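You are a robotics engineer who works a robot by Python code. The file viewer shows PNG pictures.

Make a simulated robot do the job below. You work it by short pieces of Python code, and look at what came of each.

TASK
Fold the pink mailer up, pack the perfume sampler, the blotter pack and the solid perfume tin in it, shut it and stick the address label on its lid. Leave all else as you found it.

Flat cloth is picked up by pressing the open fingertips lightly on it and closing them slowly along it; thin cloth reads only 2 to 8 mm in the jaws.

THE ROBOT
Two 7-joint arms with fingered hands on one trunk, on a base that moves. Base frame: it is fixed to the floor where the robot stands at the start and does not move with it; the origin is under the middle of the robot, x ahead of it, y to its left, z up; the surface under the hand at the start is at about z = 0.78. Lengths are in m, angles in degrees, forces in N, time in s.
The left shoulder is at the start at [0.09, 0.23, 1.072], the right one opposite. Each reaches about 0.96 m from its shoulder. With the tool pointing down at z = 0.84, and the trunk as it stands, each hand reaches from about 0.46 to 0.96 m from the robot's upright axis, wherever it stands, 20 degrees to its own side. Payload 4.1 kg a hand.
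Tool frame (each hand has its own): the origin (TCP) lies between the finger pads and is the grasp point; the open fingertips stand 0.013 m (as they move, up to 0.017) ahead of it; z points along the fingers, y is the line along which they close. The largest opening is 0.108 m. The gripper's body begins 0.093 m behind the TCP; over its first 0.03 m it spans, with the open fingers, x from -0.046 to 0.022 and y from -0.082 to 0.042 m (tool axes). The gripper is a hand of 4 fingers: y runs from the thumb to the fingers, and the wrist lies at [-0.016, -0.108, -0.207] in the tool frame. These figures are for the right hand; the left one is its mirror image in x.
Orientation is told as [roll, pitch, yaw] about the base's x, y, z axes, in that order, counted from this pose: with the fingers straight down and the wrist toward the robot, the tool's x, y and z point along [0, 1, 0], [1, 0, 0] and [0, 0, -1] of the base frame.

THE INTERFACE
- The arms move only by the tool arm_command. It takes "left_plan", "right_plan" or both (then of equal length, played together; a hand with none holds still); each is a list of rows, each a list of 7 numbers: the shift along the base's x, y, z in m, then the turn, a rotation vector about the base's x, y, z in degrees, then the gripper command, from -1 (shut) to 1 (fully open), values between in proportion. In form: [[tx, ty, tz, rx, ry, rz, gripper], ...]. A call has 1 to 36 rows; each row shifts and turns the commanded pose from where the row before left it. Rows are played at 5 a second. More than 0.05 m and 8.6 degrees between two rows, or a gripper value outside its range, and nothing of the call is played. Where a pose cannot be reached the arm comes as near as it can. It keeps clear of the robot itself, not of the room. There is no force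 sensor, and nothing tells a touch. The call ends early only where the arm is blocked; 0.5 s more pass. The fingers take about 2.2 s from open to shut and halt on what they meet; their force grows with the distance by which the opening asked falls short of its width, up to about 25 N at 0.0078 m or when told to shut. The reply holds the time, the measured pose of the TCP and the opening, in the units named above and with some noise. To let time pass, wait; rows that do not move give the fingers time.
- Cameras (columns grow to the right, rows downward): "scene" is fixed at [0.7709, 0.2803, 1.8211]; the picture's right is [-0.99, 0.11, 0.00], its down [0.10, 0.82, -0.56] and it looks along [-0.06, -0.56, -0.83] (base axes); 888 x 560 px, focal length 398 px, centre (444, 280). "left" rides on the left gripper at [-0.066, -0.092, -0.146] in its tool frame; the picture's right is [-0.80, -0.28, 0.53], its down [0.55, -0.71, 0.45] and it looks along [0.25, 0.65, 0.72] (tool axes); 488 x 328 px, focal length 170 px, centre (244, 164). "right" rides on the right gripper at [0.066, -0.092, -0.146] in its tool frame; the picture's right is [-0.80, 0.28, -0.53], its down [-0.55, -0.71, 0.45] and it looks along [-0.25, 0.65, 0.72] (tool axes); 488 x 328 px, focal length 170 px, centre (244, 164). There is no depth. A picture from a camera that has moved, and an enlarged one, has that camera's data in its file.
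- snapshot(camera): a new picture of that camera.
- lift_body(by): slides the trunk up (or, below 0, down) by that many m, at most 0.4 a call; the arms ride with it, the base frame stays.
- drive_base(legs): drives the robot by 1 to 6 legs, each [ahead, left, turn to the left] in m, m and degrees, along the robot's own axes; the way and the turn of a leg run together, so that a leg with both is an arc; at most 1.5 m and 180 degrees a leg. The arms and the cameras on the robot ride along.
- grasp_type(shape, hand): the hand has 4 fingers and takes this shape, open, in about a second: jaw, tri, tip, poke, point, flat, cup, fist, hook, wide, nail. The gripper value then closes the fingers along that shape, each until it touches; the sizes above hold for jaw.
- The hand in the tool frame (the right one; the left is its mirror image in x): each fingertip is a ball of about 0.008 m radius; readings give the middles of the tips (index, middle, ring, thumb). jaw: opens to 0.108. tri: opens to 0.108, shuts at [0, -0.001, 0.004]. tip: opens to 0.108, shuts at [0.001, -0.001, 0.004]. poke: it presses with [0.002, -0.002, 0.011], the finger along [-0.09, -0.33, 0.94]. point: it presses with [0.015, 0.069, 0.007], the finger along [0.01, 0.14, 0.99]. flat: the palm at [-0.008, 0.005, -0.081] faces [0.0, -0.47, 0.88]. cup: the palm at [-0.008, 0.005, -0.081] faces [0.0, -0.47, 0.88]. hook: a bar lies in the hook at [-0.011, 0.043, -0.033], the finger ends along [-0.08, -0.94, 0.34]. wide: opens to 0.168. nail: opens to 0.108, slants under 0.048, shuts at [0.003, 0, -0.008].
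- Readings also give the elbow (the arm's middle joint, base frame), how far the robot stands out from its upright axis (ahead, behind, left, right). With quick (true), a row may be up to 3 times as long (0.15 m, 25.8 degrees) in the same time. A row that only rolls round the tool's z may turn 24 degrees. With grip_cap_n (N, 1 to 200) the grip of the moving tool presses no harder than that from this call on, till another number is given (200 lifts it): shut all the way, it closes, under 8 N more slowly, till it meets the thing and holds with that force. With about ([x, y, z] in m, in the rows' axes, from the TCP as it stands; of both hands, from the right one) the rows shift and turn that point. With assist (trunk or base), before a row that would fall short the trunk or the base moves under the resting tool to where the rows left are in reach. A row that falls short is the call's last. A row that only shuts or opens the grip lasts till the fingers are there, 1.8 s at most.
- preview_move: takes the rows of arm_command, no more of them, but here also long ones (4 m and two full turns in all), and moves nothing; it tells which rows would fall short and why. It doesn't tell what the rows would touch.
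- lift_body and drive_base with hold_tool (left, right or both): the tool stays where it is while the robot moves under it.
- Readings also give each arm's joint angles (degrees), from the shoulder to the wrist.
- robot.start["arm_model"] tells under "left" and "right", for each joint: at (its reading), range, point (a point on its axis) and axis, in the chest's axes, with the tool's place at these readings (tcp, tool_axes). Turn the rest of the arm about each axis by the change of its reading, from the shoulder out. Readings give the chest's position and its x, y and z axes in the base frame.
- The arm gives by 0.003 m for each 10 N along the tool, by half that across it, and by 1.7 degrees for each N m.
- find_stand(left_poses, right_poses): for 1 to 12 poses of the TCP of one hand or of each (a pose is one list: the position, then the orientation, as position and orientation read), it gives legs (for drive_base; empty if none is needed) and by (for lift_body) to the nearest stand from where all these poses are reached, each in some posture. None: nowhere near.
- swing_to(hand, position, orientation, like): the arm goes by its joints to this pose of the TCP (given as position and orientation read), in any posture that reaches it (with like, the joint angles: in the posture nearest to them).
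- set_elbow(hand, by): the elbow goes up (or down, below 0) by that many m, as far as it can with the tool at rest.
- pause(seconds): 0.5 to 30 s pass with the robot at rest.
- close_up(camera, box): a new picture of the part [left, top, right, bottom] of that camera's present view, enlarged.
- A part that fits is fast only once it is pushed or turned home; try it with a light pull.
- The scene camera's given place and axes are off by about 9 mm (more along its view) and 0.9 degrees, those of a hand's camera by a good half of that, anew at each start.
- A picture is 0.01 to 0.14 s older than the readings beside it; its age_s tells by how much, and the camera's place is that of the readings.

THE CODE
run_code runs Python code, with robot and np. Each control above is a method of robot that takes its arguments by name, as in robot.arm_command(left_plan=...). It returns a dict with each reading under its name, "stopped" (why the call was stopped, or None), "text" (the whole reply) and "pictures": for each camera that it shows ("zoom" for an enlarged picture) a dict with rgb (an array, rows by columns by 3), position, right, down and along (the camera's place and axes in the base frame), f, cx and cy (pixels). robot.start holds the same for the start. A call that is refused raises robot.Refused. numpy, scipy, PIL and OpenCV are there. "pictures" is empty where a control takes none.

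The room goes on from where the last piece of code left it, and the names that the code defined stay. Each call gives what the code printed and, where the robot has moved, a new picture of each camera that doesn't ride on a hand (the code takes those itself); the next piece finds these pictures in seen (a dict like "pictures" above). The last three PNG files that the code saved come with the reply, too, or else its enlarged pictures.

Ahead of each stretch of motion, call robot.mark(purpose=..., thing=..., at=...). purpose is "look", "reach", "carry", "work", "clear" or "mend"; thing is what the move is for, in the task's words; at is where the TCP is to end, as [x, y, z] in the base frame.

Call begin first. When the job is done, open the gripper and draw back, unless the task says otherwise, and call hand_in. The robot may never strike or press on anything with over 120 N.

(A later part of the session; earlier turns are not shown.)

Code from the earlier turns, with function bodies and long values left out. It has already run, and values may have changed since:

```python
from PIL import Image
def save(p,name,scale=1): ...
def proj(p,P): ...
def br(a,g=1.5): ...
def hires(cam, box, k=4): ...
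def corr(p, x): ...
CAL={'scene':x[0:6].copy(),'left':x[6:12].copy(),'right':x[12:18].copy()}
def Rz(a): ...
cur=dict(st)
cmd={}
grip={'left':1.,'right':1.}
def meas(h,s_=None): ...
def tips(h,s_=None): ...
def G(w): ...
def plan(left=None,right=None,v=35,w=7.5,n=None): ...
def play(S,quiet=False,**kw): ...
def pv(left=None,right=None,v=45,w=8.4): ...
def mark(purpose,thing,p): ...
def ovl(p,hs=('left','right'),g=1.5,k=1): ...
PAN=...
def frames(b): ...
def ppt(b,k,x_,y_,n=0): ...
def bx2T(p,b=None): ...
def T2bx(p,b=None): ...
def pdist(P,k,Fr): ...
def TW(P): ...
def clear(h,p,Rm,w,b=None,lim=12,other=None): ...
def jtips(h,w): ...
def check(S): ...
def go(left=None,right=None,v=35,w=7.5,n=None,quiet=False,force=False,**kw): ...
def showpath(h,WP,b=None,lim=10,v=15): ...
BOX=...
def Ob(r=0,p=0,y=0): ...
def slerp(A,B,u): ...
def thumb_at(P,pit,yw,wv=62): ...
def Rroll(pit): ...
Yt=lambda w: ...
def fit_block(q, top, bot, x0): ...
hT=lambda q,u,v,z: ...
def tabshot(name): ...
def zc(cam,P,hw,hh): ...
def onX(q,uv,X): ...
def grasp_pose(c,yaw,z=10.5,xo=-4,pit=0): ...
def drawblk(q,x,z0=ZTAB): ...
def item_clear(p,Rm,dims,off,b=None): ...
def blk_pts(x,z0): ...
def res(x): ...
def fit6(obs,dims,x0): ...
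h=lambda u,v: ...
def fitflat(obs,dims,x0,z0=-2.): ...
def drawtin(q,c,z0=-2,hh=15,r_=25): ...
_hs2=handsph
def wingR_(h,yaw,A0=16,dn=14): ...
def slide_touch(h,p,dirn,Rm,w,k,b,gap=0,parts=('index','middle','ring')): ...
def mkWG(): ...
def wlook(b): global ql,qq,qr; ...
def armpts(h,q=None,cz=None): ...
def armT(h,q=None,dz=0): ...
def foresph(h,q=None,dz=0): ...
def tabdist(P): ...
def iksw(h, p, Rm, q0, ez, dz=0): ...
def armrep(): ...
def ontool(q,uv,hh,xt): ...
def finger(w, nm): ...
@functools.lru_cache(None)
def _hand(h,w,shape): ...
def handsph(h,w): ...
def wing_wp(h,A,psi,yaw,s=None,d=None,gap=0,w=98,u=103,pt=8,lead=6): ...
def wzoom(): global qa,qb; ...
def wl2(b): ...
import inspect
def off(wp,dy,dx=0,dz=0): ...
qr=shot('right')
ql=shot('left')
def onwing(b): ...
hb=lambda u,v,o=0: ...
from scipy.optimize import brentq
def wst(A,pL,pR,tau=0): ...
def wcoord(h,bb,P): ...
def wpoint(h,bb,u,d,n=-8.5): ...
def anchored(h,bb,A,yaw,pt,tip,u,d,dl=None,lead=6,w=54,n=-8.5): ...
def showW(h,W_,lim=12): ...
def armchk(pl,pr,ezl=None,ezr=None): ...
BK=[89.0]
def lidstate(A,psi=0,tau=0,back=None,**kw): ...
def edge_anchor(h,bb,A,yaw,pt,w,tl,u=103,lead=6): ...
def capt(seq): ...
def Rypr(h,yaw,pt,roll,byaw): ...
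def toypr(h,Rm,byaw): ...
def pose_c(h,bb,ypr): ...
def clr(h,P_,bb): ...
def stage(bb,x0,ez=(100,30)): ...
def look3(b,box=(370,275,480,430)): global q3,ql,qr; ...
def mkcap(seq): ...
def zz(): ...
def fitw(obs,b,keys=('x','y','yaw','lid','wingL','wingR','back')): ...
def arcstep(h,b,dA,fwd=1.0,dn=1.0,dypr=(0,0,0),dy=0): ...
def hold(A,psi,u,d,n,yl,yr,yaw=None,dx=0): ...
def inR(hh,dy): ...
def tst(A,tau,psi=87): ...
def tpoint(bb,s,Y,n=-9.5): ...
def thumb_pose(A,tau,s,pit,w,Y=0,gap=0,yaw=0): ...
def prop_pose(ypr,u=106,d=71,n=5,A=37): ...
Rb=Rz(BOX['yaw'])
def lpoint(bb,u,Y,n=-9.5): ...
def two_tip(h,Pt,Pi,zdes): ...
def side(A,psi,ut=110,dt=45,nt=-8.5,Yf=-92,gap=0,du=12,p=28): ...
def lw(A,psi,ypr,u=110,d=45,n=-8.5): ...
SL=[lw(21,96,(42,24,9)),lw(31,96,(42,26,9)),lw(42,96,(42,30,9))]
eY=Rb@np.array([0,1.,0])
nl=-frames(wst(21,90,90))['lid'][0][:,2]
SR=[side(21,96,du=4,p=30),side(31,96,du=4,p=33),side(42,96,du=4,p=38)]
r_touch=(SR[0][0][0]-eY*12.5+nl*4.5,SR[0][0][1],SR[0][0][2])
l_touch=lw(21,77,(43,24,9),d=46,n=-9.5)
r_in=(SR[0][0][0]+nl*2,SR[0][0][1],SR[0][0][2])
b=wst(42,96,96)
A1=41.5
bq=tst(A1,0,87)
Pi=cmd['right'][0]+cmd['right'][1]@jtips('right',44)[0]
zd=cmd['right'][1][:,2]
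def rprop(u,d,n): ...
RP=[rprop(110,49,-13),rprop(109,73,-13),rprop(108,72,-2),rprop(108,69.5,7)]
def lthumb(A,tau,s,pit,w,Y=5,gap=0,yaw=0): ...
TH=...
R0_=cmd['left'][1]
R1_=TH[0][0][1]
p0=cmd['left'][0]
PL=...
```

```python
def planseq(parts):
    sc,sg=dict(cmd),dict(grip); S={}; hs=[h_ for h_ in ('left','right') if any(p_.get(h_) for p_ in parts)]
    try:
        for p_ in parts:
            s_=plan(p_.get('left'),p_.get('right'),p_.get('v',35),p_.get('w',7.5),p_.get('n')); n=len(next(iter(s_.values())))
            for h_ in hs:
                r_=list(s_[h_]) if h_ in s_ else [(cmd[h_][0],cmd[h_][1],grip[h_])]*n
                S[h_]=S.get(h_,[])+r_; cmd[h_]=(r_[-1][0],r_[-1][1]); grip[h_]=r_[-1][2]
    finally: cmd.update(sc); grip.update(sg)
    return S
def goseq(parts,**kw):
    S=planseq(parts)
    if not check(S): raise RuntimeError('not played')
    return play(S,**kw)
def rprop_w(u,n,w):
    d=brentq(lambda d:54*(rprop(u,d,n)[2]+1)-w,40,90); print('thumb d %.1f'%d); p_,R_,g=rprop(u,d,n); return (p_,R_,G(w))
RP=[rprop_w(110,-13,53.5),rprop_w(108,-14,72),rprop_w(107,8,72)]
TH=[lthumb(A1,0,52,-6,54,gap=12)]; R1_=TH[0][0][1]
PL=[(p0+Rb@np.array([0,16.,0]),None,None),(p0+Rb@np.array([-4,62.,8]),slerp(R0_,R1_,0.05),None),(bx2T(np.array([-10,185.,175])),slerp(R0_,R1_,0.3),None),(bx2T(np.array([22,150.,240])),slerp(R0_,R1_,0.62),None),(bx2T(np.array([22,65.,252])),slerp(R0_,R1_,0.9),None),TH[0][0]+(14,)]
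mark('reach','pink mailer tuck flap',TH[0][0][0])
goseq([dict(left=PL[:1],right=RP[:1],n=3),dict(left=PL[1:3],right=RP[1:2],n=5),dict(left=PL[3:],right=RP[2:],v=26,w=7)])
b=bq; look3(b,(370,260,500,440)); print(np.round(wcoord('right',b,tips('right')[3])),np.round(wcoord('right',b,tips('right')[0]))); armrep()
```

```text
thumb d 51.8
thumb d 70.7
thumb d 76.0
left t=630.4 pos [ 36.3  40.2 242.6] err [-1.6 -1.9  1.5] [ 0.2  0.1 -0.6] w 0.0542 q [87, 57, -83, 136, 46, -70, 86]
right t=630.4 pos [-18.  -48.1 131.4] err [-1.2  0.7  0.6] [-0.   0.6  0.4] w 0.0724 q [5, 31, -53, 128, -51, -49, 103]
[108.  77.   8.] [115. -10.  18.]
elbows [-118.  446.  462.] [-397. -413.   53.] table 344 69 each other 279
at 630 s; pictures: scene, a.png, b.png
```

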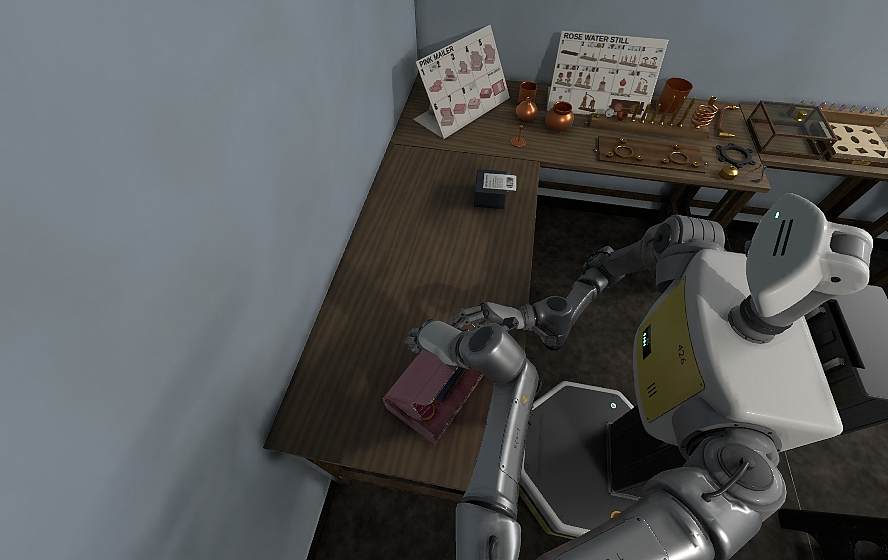

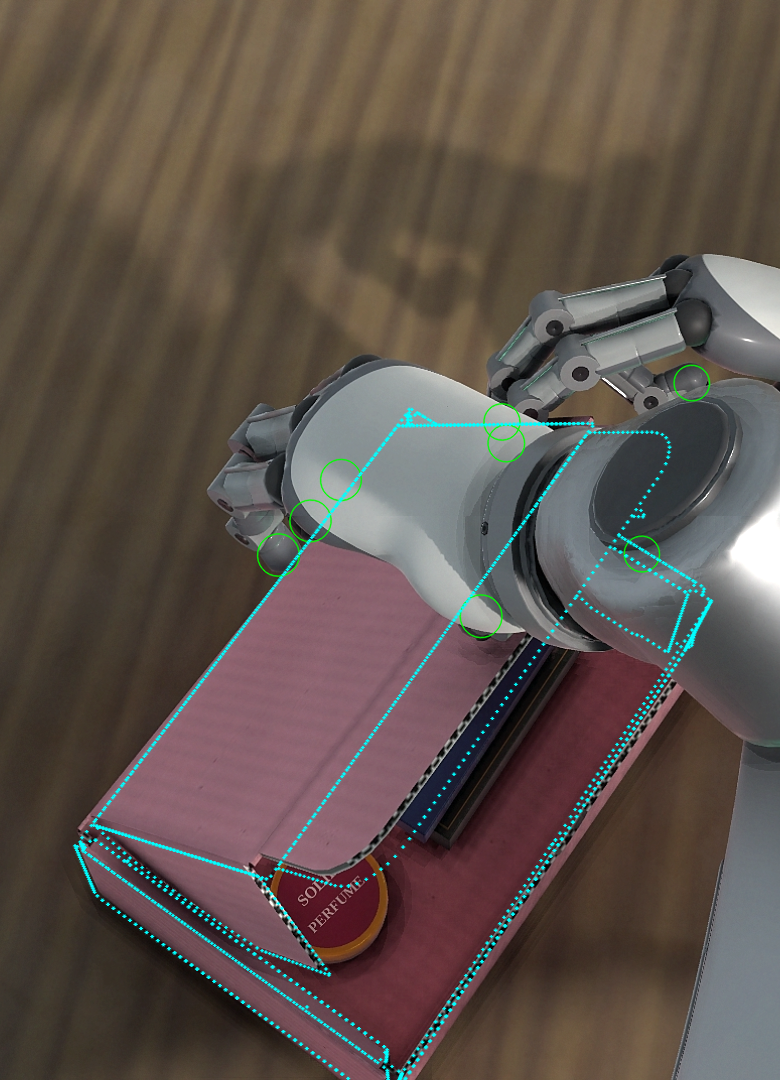

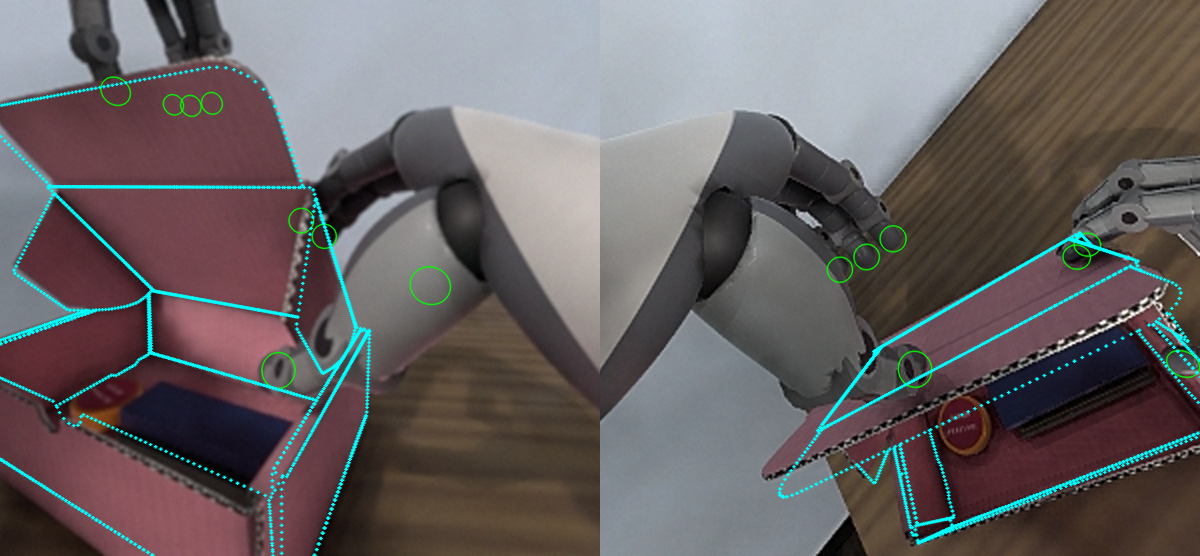

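```python
A2=46
TH=[lthumb(A2,0,51,-6,54),lthumb(A2,18,51,-6,54),lthumb(A2,37,50,-7,54),lthumb(A2,55,48,-8,54)]
for (p_,R_,g),bb in TH: print(np.round(p_),clear('left',p_,R_,54,bb,15,other=(*cmd['right'],72)))
mark('work','pink mailer tuck flap',TH[-1][0][0])
go(left=[t_[0] for t_ in TH],v=7)
b=TH[-1][1]; look3(b,(370,260,500,440)); print(np.round(wcoord('right',b,tips('right')[3])),np.round(1000*np.array(cur['right_fingertips'])).tolist(),np.round(1000*np.array(cur['left_fingertips'])).tolist()); armrep()
```

```text
[ 19.  50. 222.] thumb/tuck 0
[  9.  54. 211.] thumb/tuck 0
[  2.  57. 196.] thumb/tuck 0
[  2.  57. 181.] index/lid 11, thumb/tuck 0
left t=632.9 pos [  1.9  55.8 183. ] err [ 0.2 -1.6  1.9] [-0.1  0.3 -0.4] w 0.0554 q [77, 57, -87, 142, 30, -73, 91]
[114.  68.   7.] [[10.0, 44.0, 4.0], [-9.0, 43.0, 4.0], [-27.0, -8.0, -60.0], [-5.0, -43.0, 3.0]] [[-10.0, 36.0, 4.0], [10.0, 35.0, 4.0], [28.0, 36.0, 1.0], [4.0, -36.0, 2.0]]
elbows [-128.  464.  409.] [-396. -416.   56.] table 279 69 each other 255
at 633 s; pictures: scene, a.png, b.png
```

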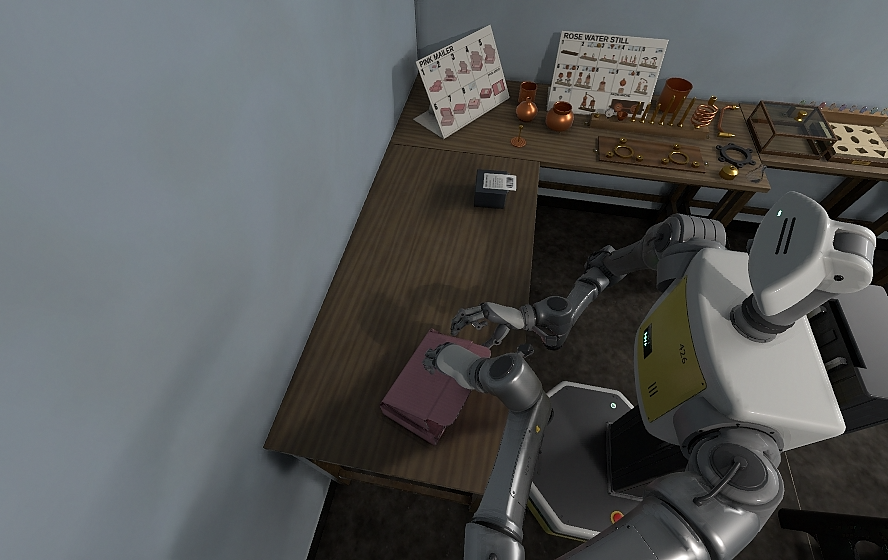

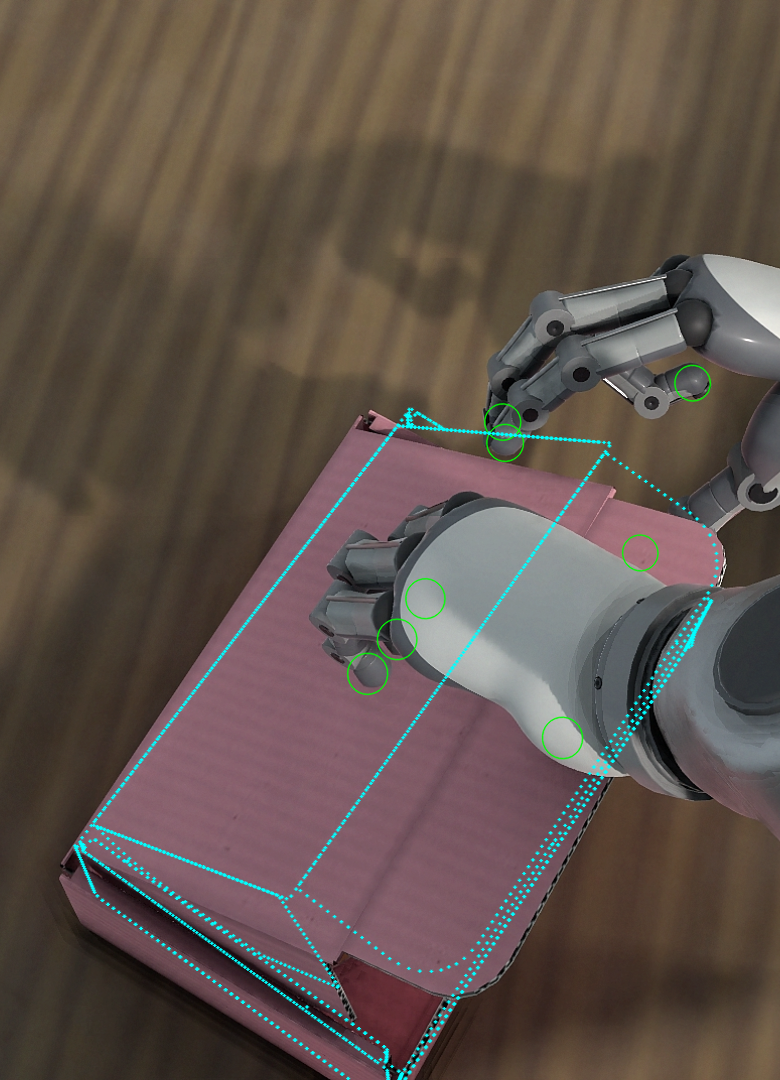

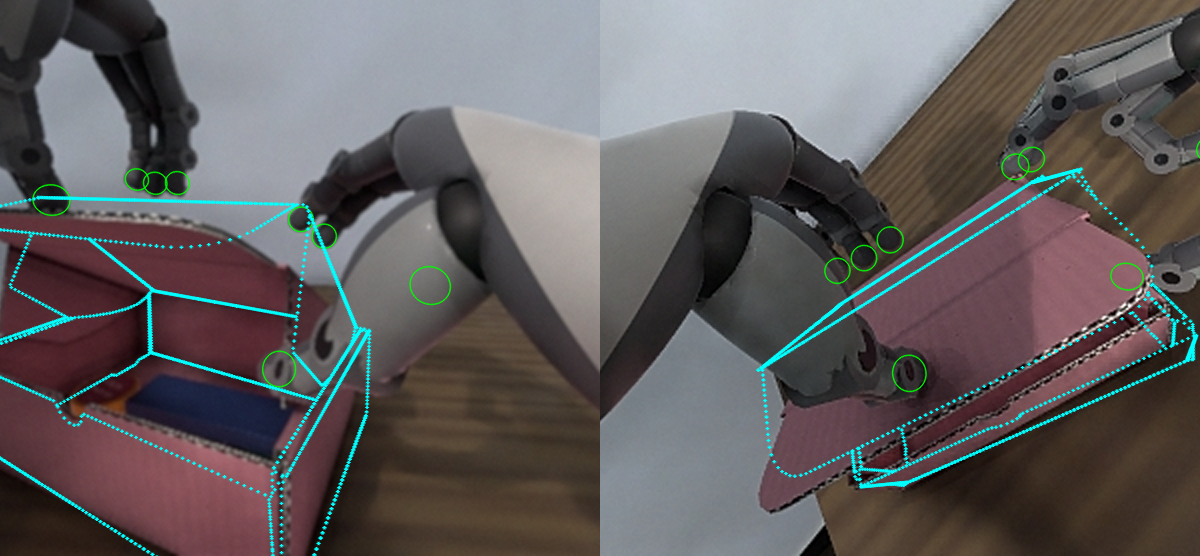

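```python
q3=corr(hires('scene',[370,300,500,455],k=6),CAL['scene']); Image.fromarray(br(q3['rgb'],1.8)).save('a.png'); save(ovl(qr,k=2,hs=()),'b.png'); save(ovl(ql,k=2,hs=()),'c.png')
```

```text
at 633 s; pictures: a.png, b.png, c.png
```

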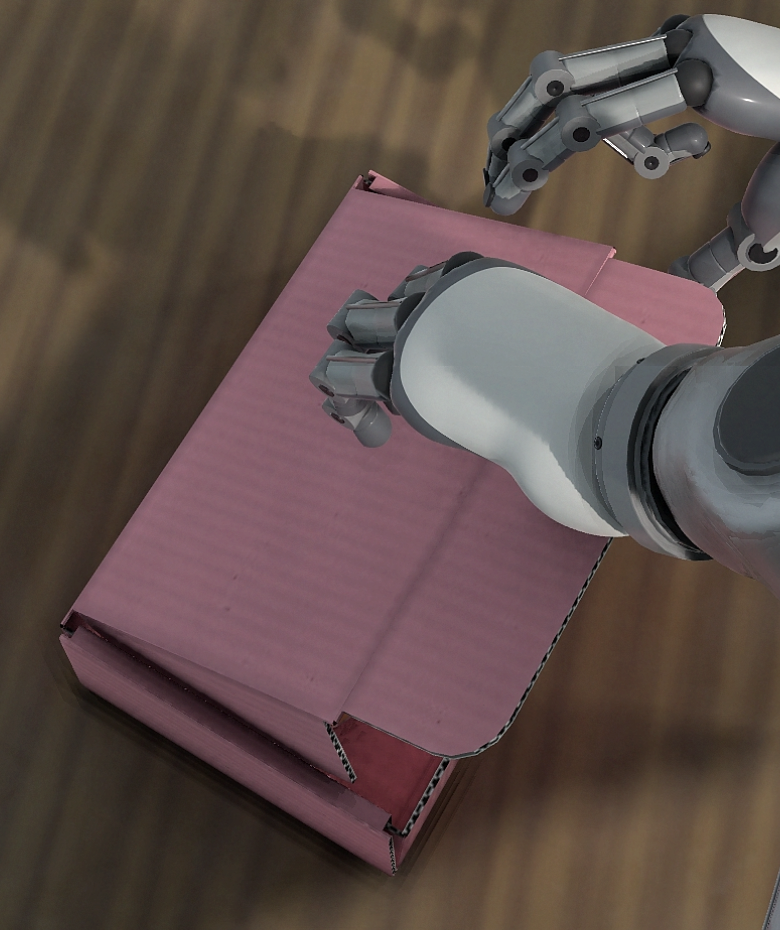

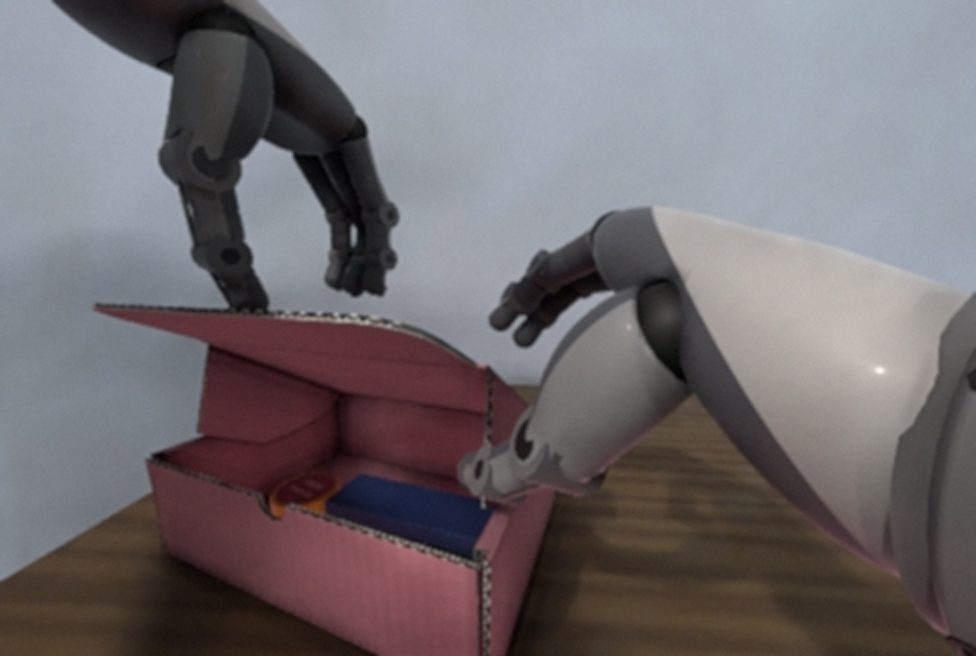

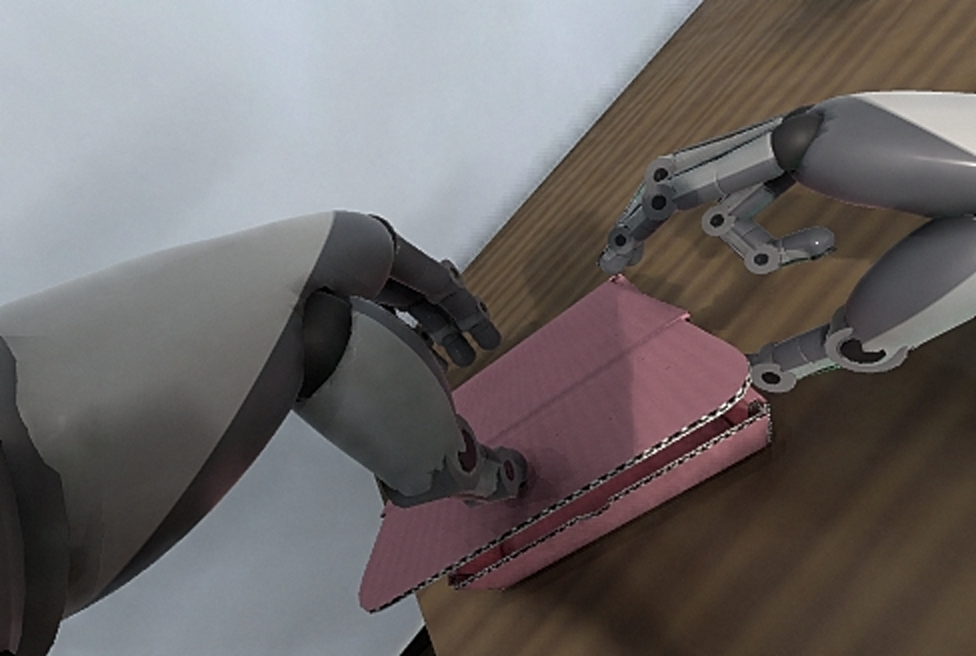

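```python
obs=[(qr,'lid',(297,-110),h(487,367)),(qr,'wingL',(268.2,171.2),h(197,433)),(qr,'wingL',(290,110),h(209,345)),(qr,'front',(-147,118),h(147,458)),(qr,'front',(-147,-118),h(481,563)),
(ql,'lid',(297,-110),h(689,316)),(ql,'front',(-147,-118),h(768,409)),(ql,'front',(-147,118),h(453,588)),(ql,'lid',(297,110),h(382,516)),
(q3,'wingL',(268.2,171.2),(353,781)),(q3,'lid',(297,110),(335,723)),(q3,'lid',(297,-110),(614,249)),(q3,'front',(-147,118),(403,836)),(q3,'back',(147.5,118),(61,628)),(q3,'back',(147.5,-118),(361,176))]
b=fitw(obs,dict(b,lid=60,tuck=5),keys=('x','y','yaw','lid','wingL','back','front'))
# flap angle from its edge
for tau in (0,5,10,15):
    bb=dict(b,tuck=tau); print(tau,np.round(proj(q3,TW(ppt(bb,'tuck',361.6,60)[None]))[0]),np.round(2*proj(ql,TW(ppt(bb,'tuck',361.6,0)[None]))[0]))
b['tuck']=6; b['wingR']=88; look3(b,(370,300,500,455))
F_=frames(b)['tuck']; print('left thumb on flap',np.round((tips('left')[3]-F_[1])@F_[0]-[297,0,0]),'right thumb',np.round(wcoord('right',b,tips('right')[3])),clear('right',*meas('right'),72,b,15))
```

```text
{'x': 46.4, 'y': 45.3, 'yaw': -18.6, 'lid': 65.6, 'wingL': 88.1, 'back': 84.0, 'front': 89.0} res mm [2.2 3.2 3.7 4.2 0.9 1.3 2.7 5.  3.9 2.4 1.9 0.9 1.7 2.4 2. ]
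A 59.6
left on wing (u,d,n): [[139.0, -56.0, 125.0], [138.0, -56.0, 106.0], [138.0, -58.0, 87.0]] [ 36.  35.  36. -36.]
right on wing (u,d,n): [[119.0, -38.0, 8.0], [107.0, -32.0, -4.0], [154.0, 8.0, -62.0]] [ 44.  43.  -8. -43.]
0 [537. 658.] [527. 515.]
5 [543. 666.] [536. 524.]
10 [548. 673.] [544. 532.]
15 [552. 680.] [552. 539.]
left thumb on flap [ 45.   3. -13.] right thumb [140.  47.   1.] thumb/wingR 6
at 633 s; pictures: a.png, b.png
```

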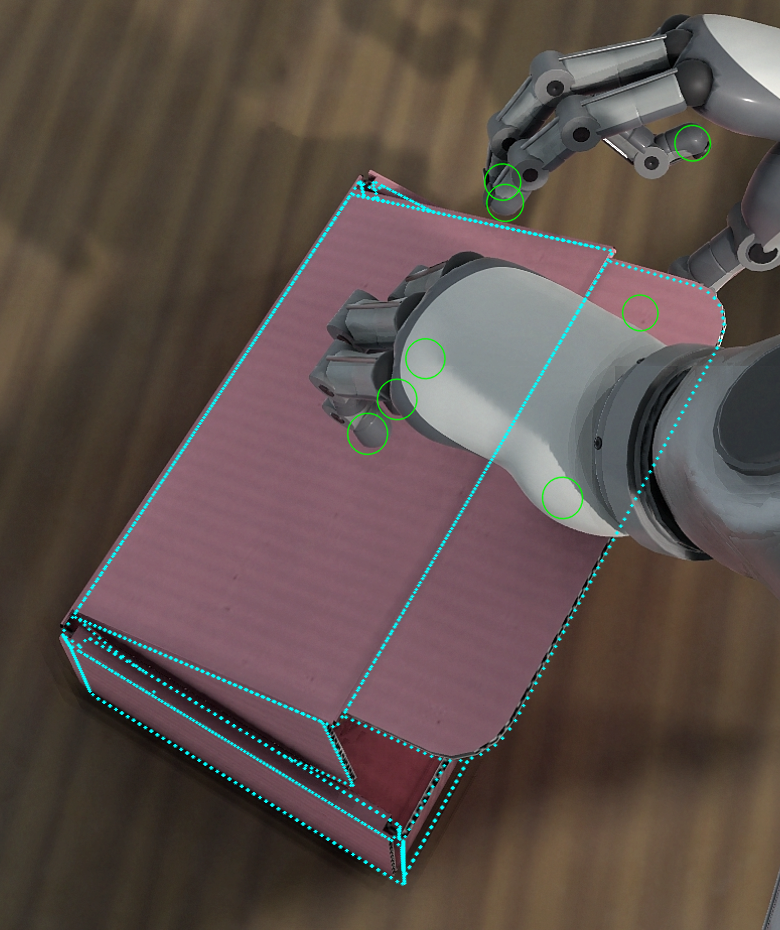

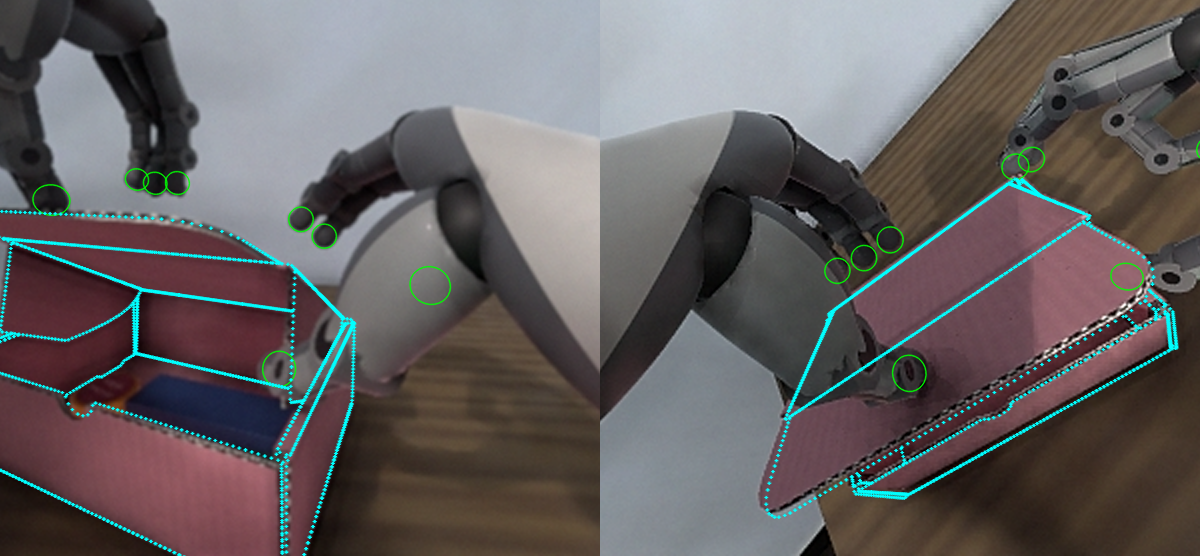

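```python
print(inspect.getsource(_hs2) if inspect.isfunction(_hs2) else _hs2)
for w_ in (20,44,72,90,108):
    A_,nm=handsph('right',w_); T_=A_[[n_=='thumb' for n_ in nm]]; print(w_,np.round(T_[::max(1,len(T_)//7)]).astype(int).tolist())
print(PAN['tuck'])
```

```text
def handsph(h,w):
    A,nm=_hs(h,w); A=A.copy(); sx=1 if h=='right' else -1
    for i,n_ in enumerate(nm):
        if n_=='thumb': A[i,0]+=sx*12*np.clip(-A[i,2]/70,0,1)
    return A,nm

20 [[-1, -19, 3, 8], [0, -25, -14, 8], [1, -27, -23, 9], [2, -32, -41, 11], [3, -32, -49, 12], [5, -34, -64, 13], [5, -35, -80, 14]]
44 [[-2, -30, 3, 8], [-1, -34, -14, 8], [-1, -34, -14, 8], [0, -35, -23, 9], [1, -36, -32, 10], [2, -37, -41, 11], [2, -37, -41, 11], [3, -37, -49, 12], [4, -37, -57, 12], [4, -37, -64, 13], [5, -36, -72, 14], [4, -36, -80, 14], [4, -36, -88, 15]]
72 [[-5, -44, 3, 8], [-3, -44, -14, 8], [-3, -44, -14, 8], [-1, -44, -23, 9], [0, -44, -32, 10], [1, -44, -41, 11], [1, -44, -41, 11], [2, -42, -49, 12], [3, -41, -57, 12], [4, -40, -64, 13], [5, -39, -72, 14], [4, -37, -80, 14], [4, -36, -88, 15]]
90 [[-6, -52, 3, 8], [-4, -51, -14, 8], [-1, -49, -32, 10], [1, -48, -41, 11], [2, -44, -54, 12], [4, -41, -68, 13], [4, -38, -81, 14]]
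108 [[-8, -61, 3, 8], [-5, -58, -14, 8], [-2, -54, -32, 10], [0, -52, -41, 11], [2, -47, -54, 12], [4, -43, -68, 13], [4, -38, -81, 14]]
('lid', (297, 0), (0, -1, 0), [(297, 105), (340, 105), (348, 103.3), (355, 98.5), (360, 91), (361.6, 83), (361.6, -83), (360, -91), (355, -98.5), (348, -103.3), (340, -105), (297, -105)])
at 633 s; pictures: none, as the robot has not moved
```

```python
BOX.update(x=b['x'],y=b['y'],yaw=b['yaw'],front=b['front']); B0=dict(BOX); BK[0]=b['back']; Rb=Rz(BOX['yaw'])
A3=59.6; bq=tst(A3,2,88); HG=ppt(bq,'lid',147.5,0)
def lidpt(bb,u,d,Y):
    F_=frames(bb)['lid']; return F_[0]@np.array([147.5+u,Y,d])+F_[1]
WF=100; RF=Rypr('right',88,12,22,BOX['yaw']); PF=lidpt(bq,153.5,13.5,-95)
def rt(P,Rm,w): return (P-Rm@jtips('right',w)[3],Rm,G(w))
FUL=rt(PF,RF,WF); Rc=cmd['right'][1]
RP=[rt(lidpt(bq,147,42,-134),slerp(Rc,RF,0.4),86),rt(lidpt(bq,155,19,-128),RF,WF),FUL]
showpath('right',RP,bq,lim=10,v=10)
def Aof(tau):
    return brentq(lambda A:((PF-frames(tst(A,tau))['tuck'][1])@frames(tst(A,tau))['tuck'][0])[2]-9.5,35,75)
YL=-55; WLf=100
TH=[lthumb(A3,2,52,-5,WLf,Y=YL)]+[lthumb(Aof(t_)+0.7,t_,s_,-5,WLf,Y=YL) for t_,s_ in ((4,52),(20,53),(38,53),(56,53),(74,52))]
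for (p_,R_,g),bb in TH: print(round(bb['lid']+bb['back']-90,1),bb['tuck'],np.round(p_),clear('left',p_,R_,WLf,bb,20,other=(FUL[0],FUL[1],WF)),'|',clear('right',FUL[0],FUL[1],WF,bb,12))
for ez in (60,120,180): print(armchk(TH[0][0],FUL,ezr=ez))
pv(left=[t_[0] for t_ in TH],right=RP,v=15,w=6)
```

```text
0 [-18. -58. 134.] thumb/wingR 7
6 [  3. -59. 160.] thumb/lid 10, thumb/wingR 9
7 [  7. -50. 161.] thumb/lid 7, thumb/tuck 7, thumb/wingR 8
8 [ 11. -42. 163.] thumb/lid 1, thumb/tuck 0, thumb/wingR 7
59.6 2 [ -2.  -3. 186.] thumb/tuck 0, index/OTHER index 8 | thumb/lid 1, thumb/tuck 0, thumb/wingR 7
61.7 4 [ -7.  -2. 178.] thumb/tuck 0, index/OTHER index 13 | thumb/lid -2, thumb/tuck -3, thumb/wingR 5
61.0 20 [-13.   1. 167.] thumb/tuck 0, index/OTHER index 19 | thumb/lid -1, thumb/tuck -3, thumb/wingR 5
59.7 38 [-14.   1. 155.] thumb/tuck 0, index/OTHER index 23 | thumb/lid 1, thumb/tuck -3, thumb/wingR 6
57.3 56 [-10.  -1. 145.] thumb/tuck 1, index/OTHER index 20 | thumb/lid 6, thumb/tuck -3, thumb/wingR 8
51.9 74 [  3.  -5. 146.] thumb/tuck 1, index/OTHER index 9 | thumb/tuck -3, thumb/wingR 11
qR [4, 31, -39, 120, -33, -16, 124] qL [82, 44, -87, 137, 37, -82, 98] table 289 43 each other 256
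qR [14, 44, -49, 116, -63, -22, 167] qL [82, 44, -87, 137, 37, -82, 98] table 289 33 each other 256
qR [26, 53, -64, 116, -68, -33, 182] qL [82, 44, -87, 137, 37, -82, 98] table 289 40 each other 256
9 rows: every row is in reach
left fingertips at the last pose, as now bent (base frame): [[0.725, -0.134, 0.93], [0.736, -0.119, 0.93], [0.748, -0.105, 0.933], [0.675, -0.08, 0.925]]
right fingertips at the last pose, as now bent (base frame): [[0.734, -0.157, 0.971], [0.736, -0.164, 0.953], [0.661, -0.194, 0.932], [0.668, -0.119, 0.926]]
at 633 s; pictures: scene
```

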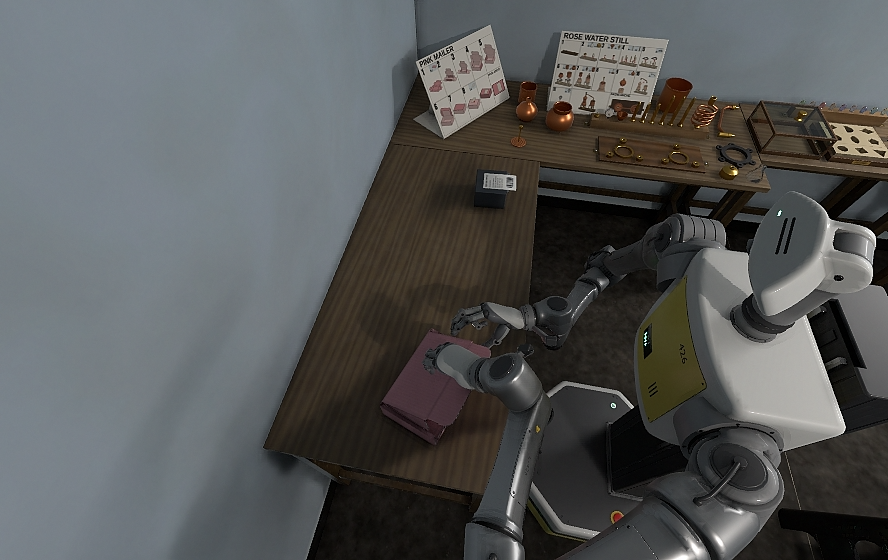

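```python
RF=Rypr('right',81,13,24,BOX['yaw']); PF=lidpt(bq,153,15,-96); FUL=rt(PF,RF,WF)
RP=[rt(lidpt(bq,147,42,-134),slerp(Rc,RF,0.4),86),rt(lidpt(bq,155,21,-128),RF,WF),FUL]
showpath('right',RP,bq,lim=10,v=10)
def tdist(h,P_,w,bb,k,part='thumb'):
    A_,nm=handsph(h,w); A_=A_[[n_==part for n_ in nm]]; return (pdist(P_[0]+A_[:,:3]@P_[1].T,k,frames(bb))-A_[:,3]).min()
def Aof(tau):
    A=50.
    while tdist('right',FUL,WF,tst(A,tau),'tuck')>0 and A<70: A+=0.1
    return A
YWL=10
TH=[lthumb(A3,2,52,-5,WLf,Y=YL,yaw=YWL)]+[lthumb(Aof(t_)+0.5,t_,s_,-5,WLf,Y=YL,yaw=YWL) for t_,s_ in ((4,52),(20,53),(38,53),(54,53),(68,52))]
for (p_,R_,g),bb in TH: print(round(bb['lid']+bb['back']-90,1),bb['tuck'],np.round(p_),clear('left',p_,R_,WLf,bb,20,other=(FUL[0],FUL[1],WF)),'|',clear('right',FUL[0],FUL[1],WF,bb,12))
mark('mend','pink mailer tuck flap',FUL[0])
goseq([dict(left=[TH[0][0]],right=RP[:2],n=8),dict(right=[FUL],v=9)])
b=bq; look3(b,(370,290,500,445)); armrep()
z2=zc('right',tips('right')[3],45,30); Image.fromarray(br(z2['rgb'],2.0)).save('d.png')
```

```text
0 [-18. -58. 134.] thumb/wingR 7
6 [ -1. -64. 160.] thumb/wingR 9
7 [  4. -55. 161.] thumb/lid 9, thumb/tuck 9, thumb/wingR 8
8 [  8. -47. 163.] thumb/lid 4, thumb/tuck 3, thumb/wingR 9
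59.6 2 [  1.   6. 186.] thumb/tuck 0, index/OTHER index 33 | thumb/lid 4, thumb/tuck 3, thumb/wingR 9
61.2 4 [ -3.   7. 179.] thumb/tuck 0, index/OTHER index 34 | thumb/lid 1, thumb/tuck -1, thumb/wingR 7
60.2 20 [ -8.   9. 170.] thumb/tuck 0 | thumb/lid 3, thumb/tuck -1, thumb/wingR 8
58.5 38 [ -9.  10. 158.] thumb/tuck 0 | thumb/lid 6, thumb/tuck -1, thumb/wingR 9
56.1 54 [ -5.   8. 151.] thumb/tuck 1 | thumb/lid 12, thumb/tuck -1, thumb/wingR 11
52.4 68 [  3.   5. 150.] thumb/tuck 1, index/OTHER index 32 | thumb/tuck -1
left t=635.7 pos [  0.3   4.  188.9] err [-1.1 -2.1  3.3] [-0.   0.4 -0.5] w 0.1037 q [83, 43, -86, 137, 39, -90, 106]
right t=635.7 pos [  7.  -47.8 164.1] err [-1.1 -0.9  1.5] [ 0.1  0.1 -0. ] w 0.1007 q [3, 29, -40, 122, -43, -22, 128]
elbows [-78. 378. 413.] [-412. -412.   52.] table 297 43 each other 238
at 636 s; pictures: scene, a.png, b.png, d.png
```

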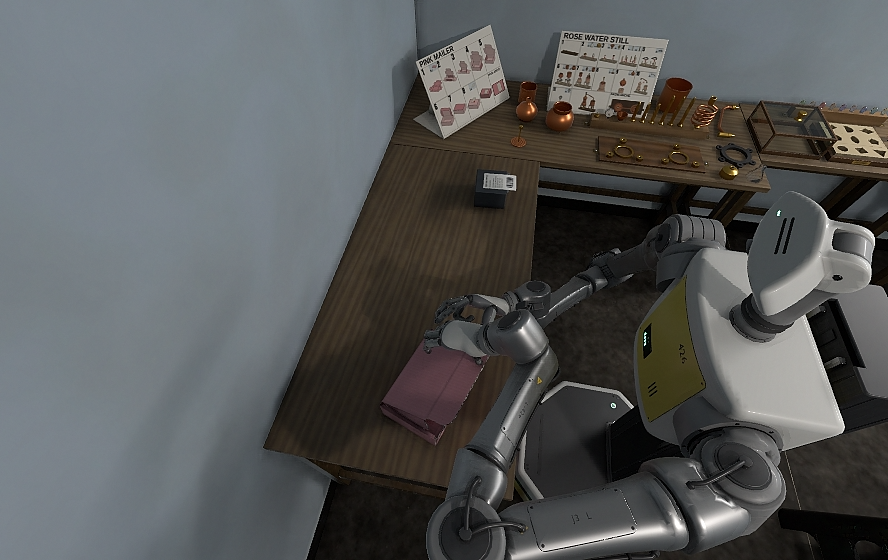

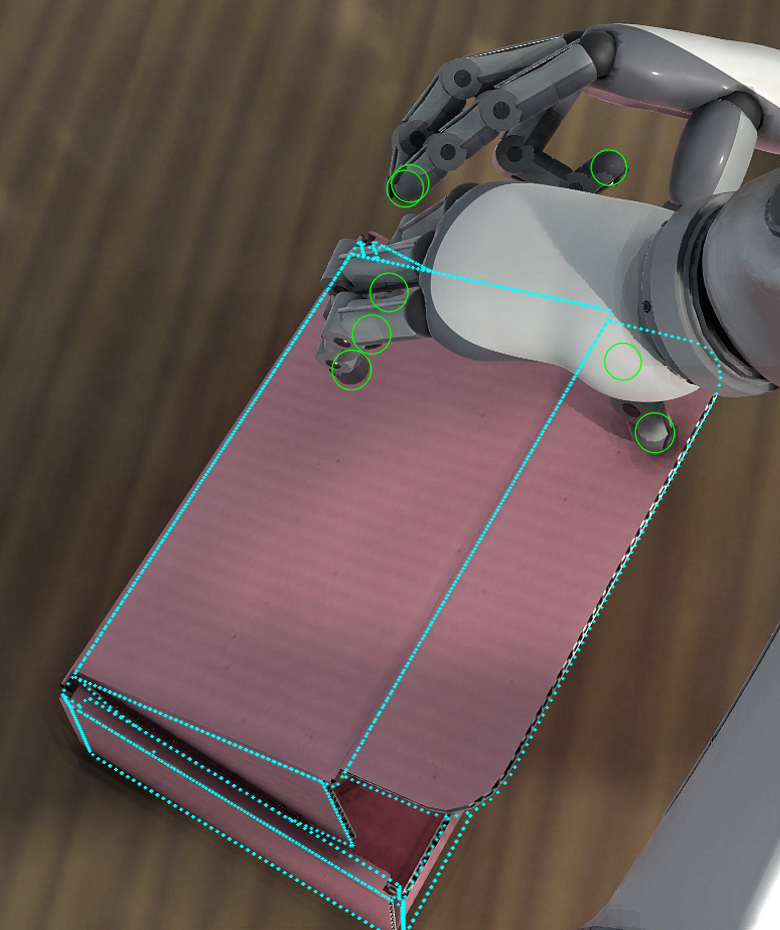

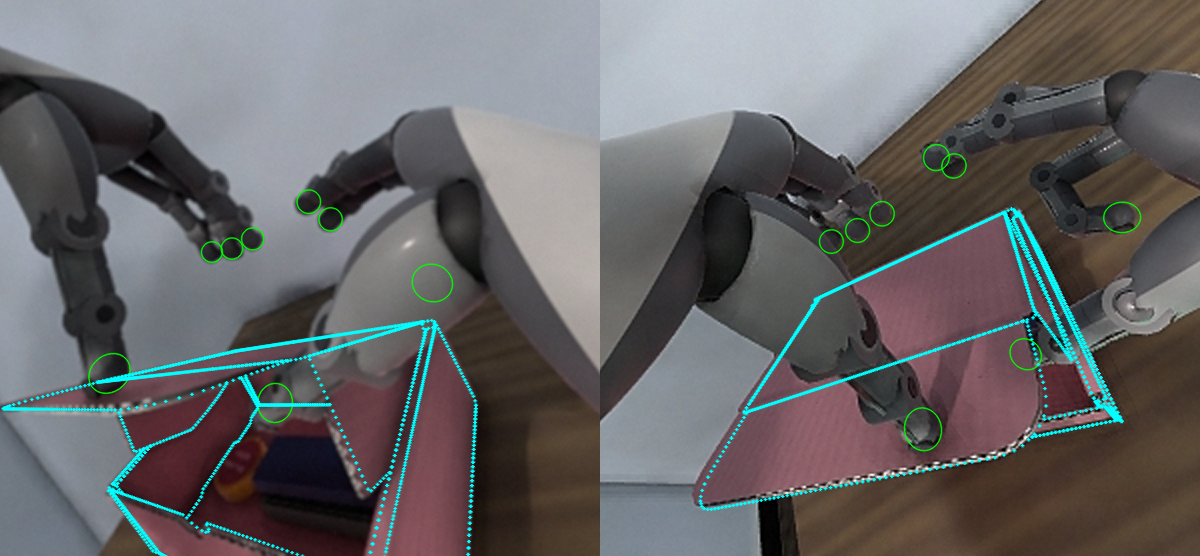

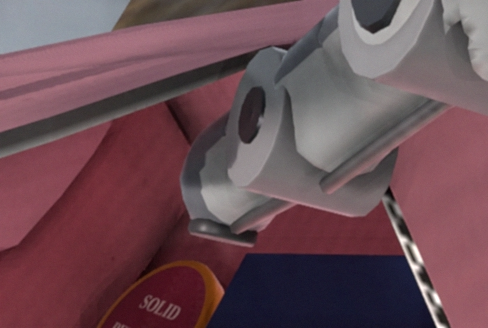

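```python
mark('work','pink mailer tuck flap',TH[3][0][0])
go(left=[t_[0] for t_ in TH[1:4]],v=5)
b=TH[3][1]; look3(b,(370,290,500,445)); print(np.round(1000*np.array(cur['right_fingertips'])).tolist(),np.round(1000*np.array(cur['left_fingertips'])).tolist())
```

```text
left t=637.6 pos [ -9.3   8.1 161.9] err [-0.2 -1.5  3.5] [ 0.   0.7 -0.6] w 0.0984 q [81, 42, -89, 138, 36, -90, 108]
[[9.0, 58.0, 4.0], [-9.0, 57.0, 4.0], [-27.0, -8.0, -60.0], [-8.0, -57.0, 3.0]] [[-9.0, 57.0, 4.0], [10.0, 57.0, 4.0], [28.0, 58.0, -0.0], [7.0, -59.0, 2.0]]
at 638 s; pictures: scene, a.png, b.png
```

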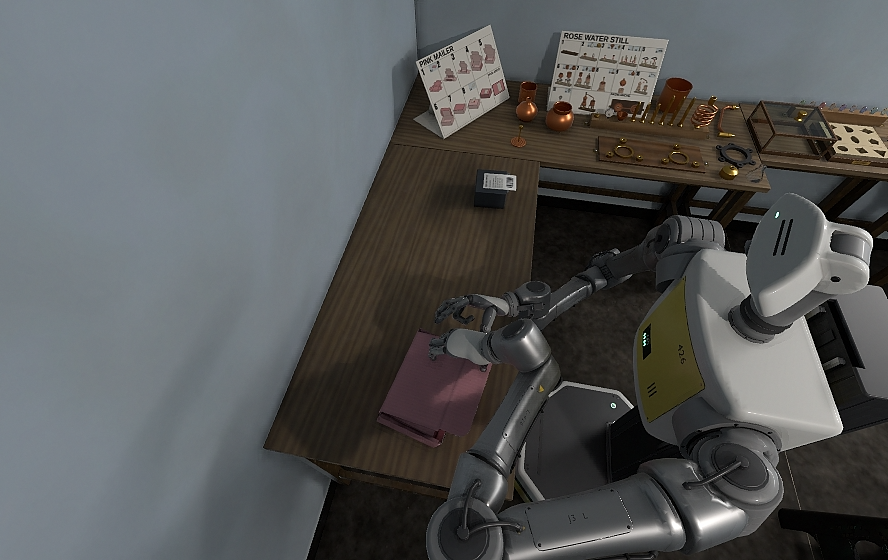

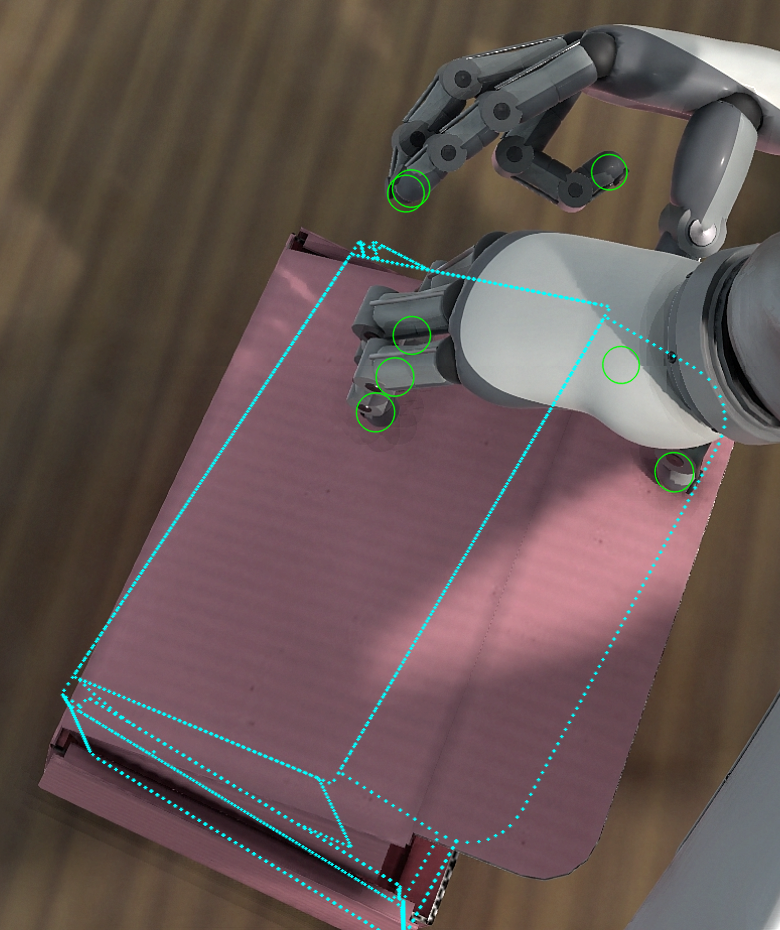

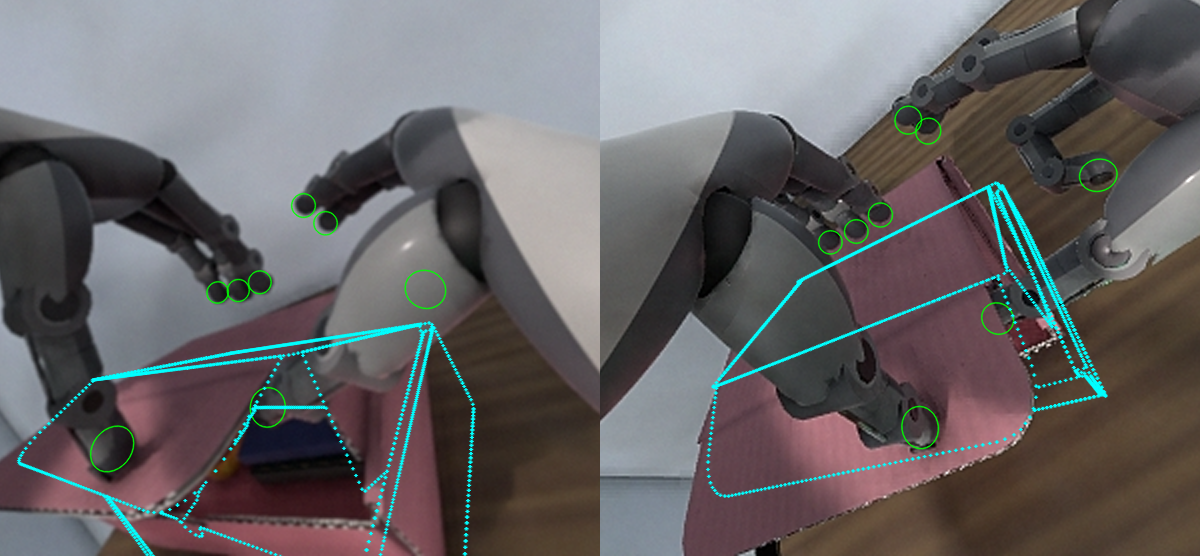

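```python
q3=corr(hires('scene',[365,310,495,460],k=6),CAL['scene']); Image.fromarray(br(q3['rgb'],1.8)).save('a.png'); save(ovl(qr,k=2,hs=()),'b.png'); save(ovl(ql,k=2,hs=()),'c.png')
```

```text
at 638 s; pictures: a.png, b.png, c.png
```

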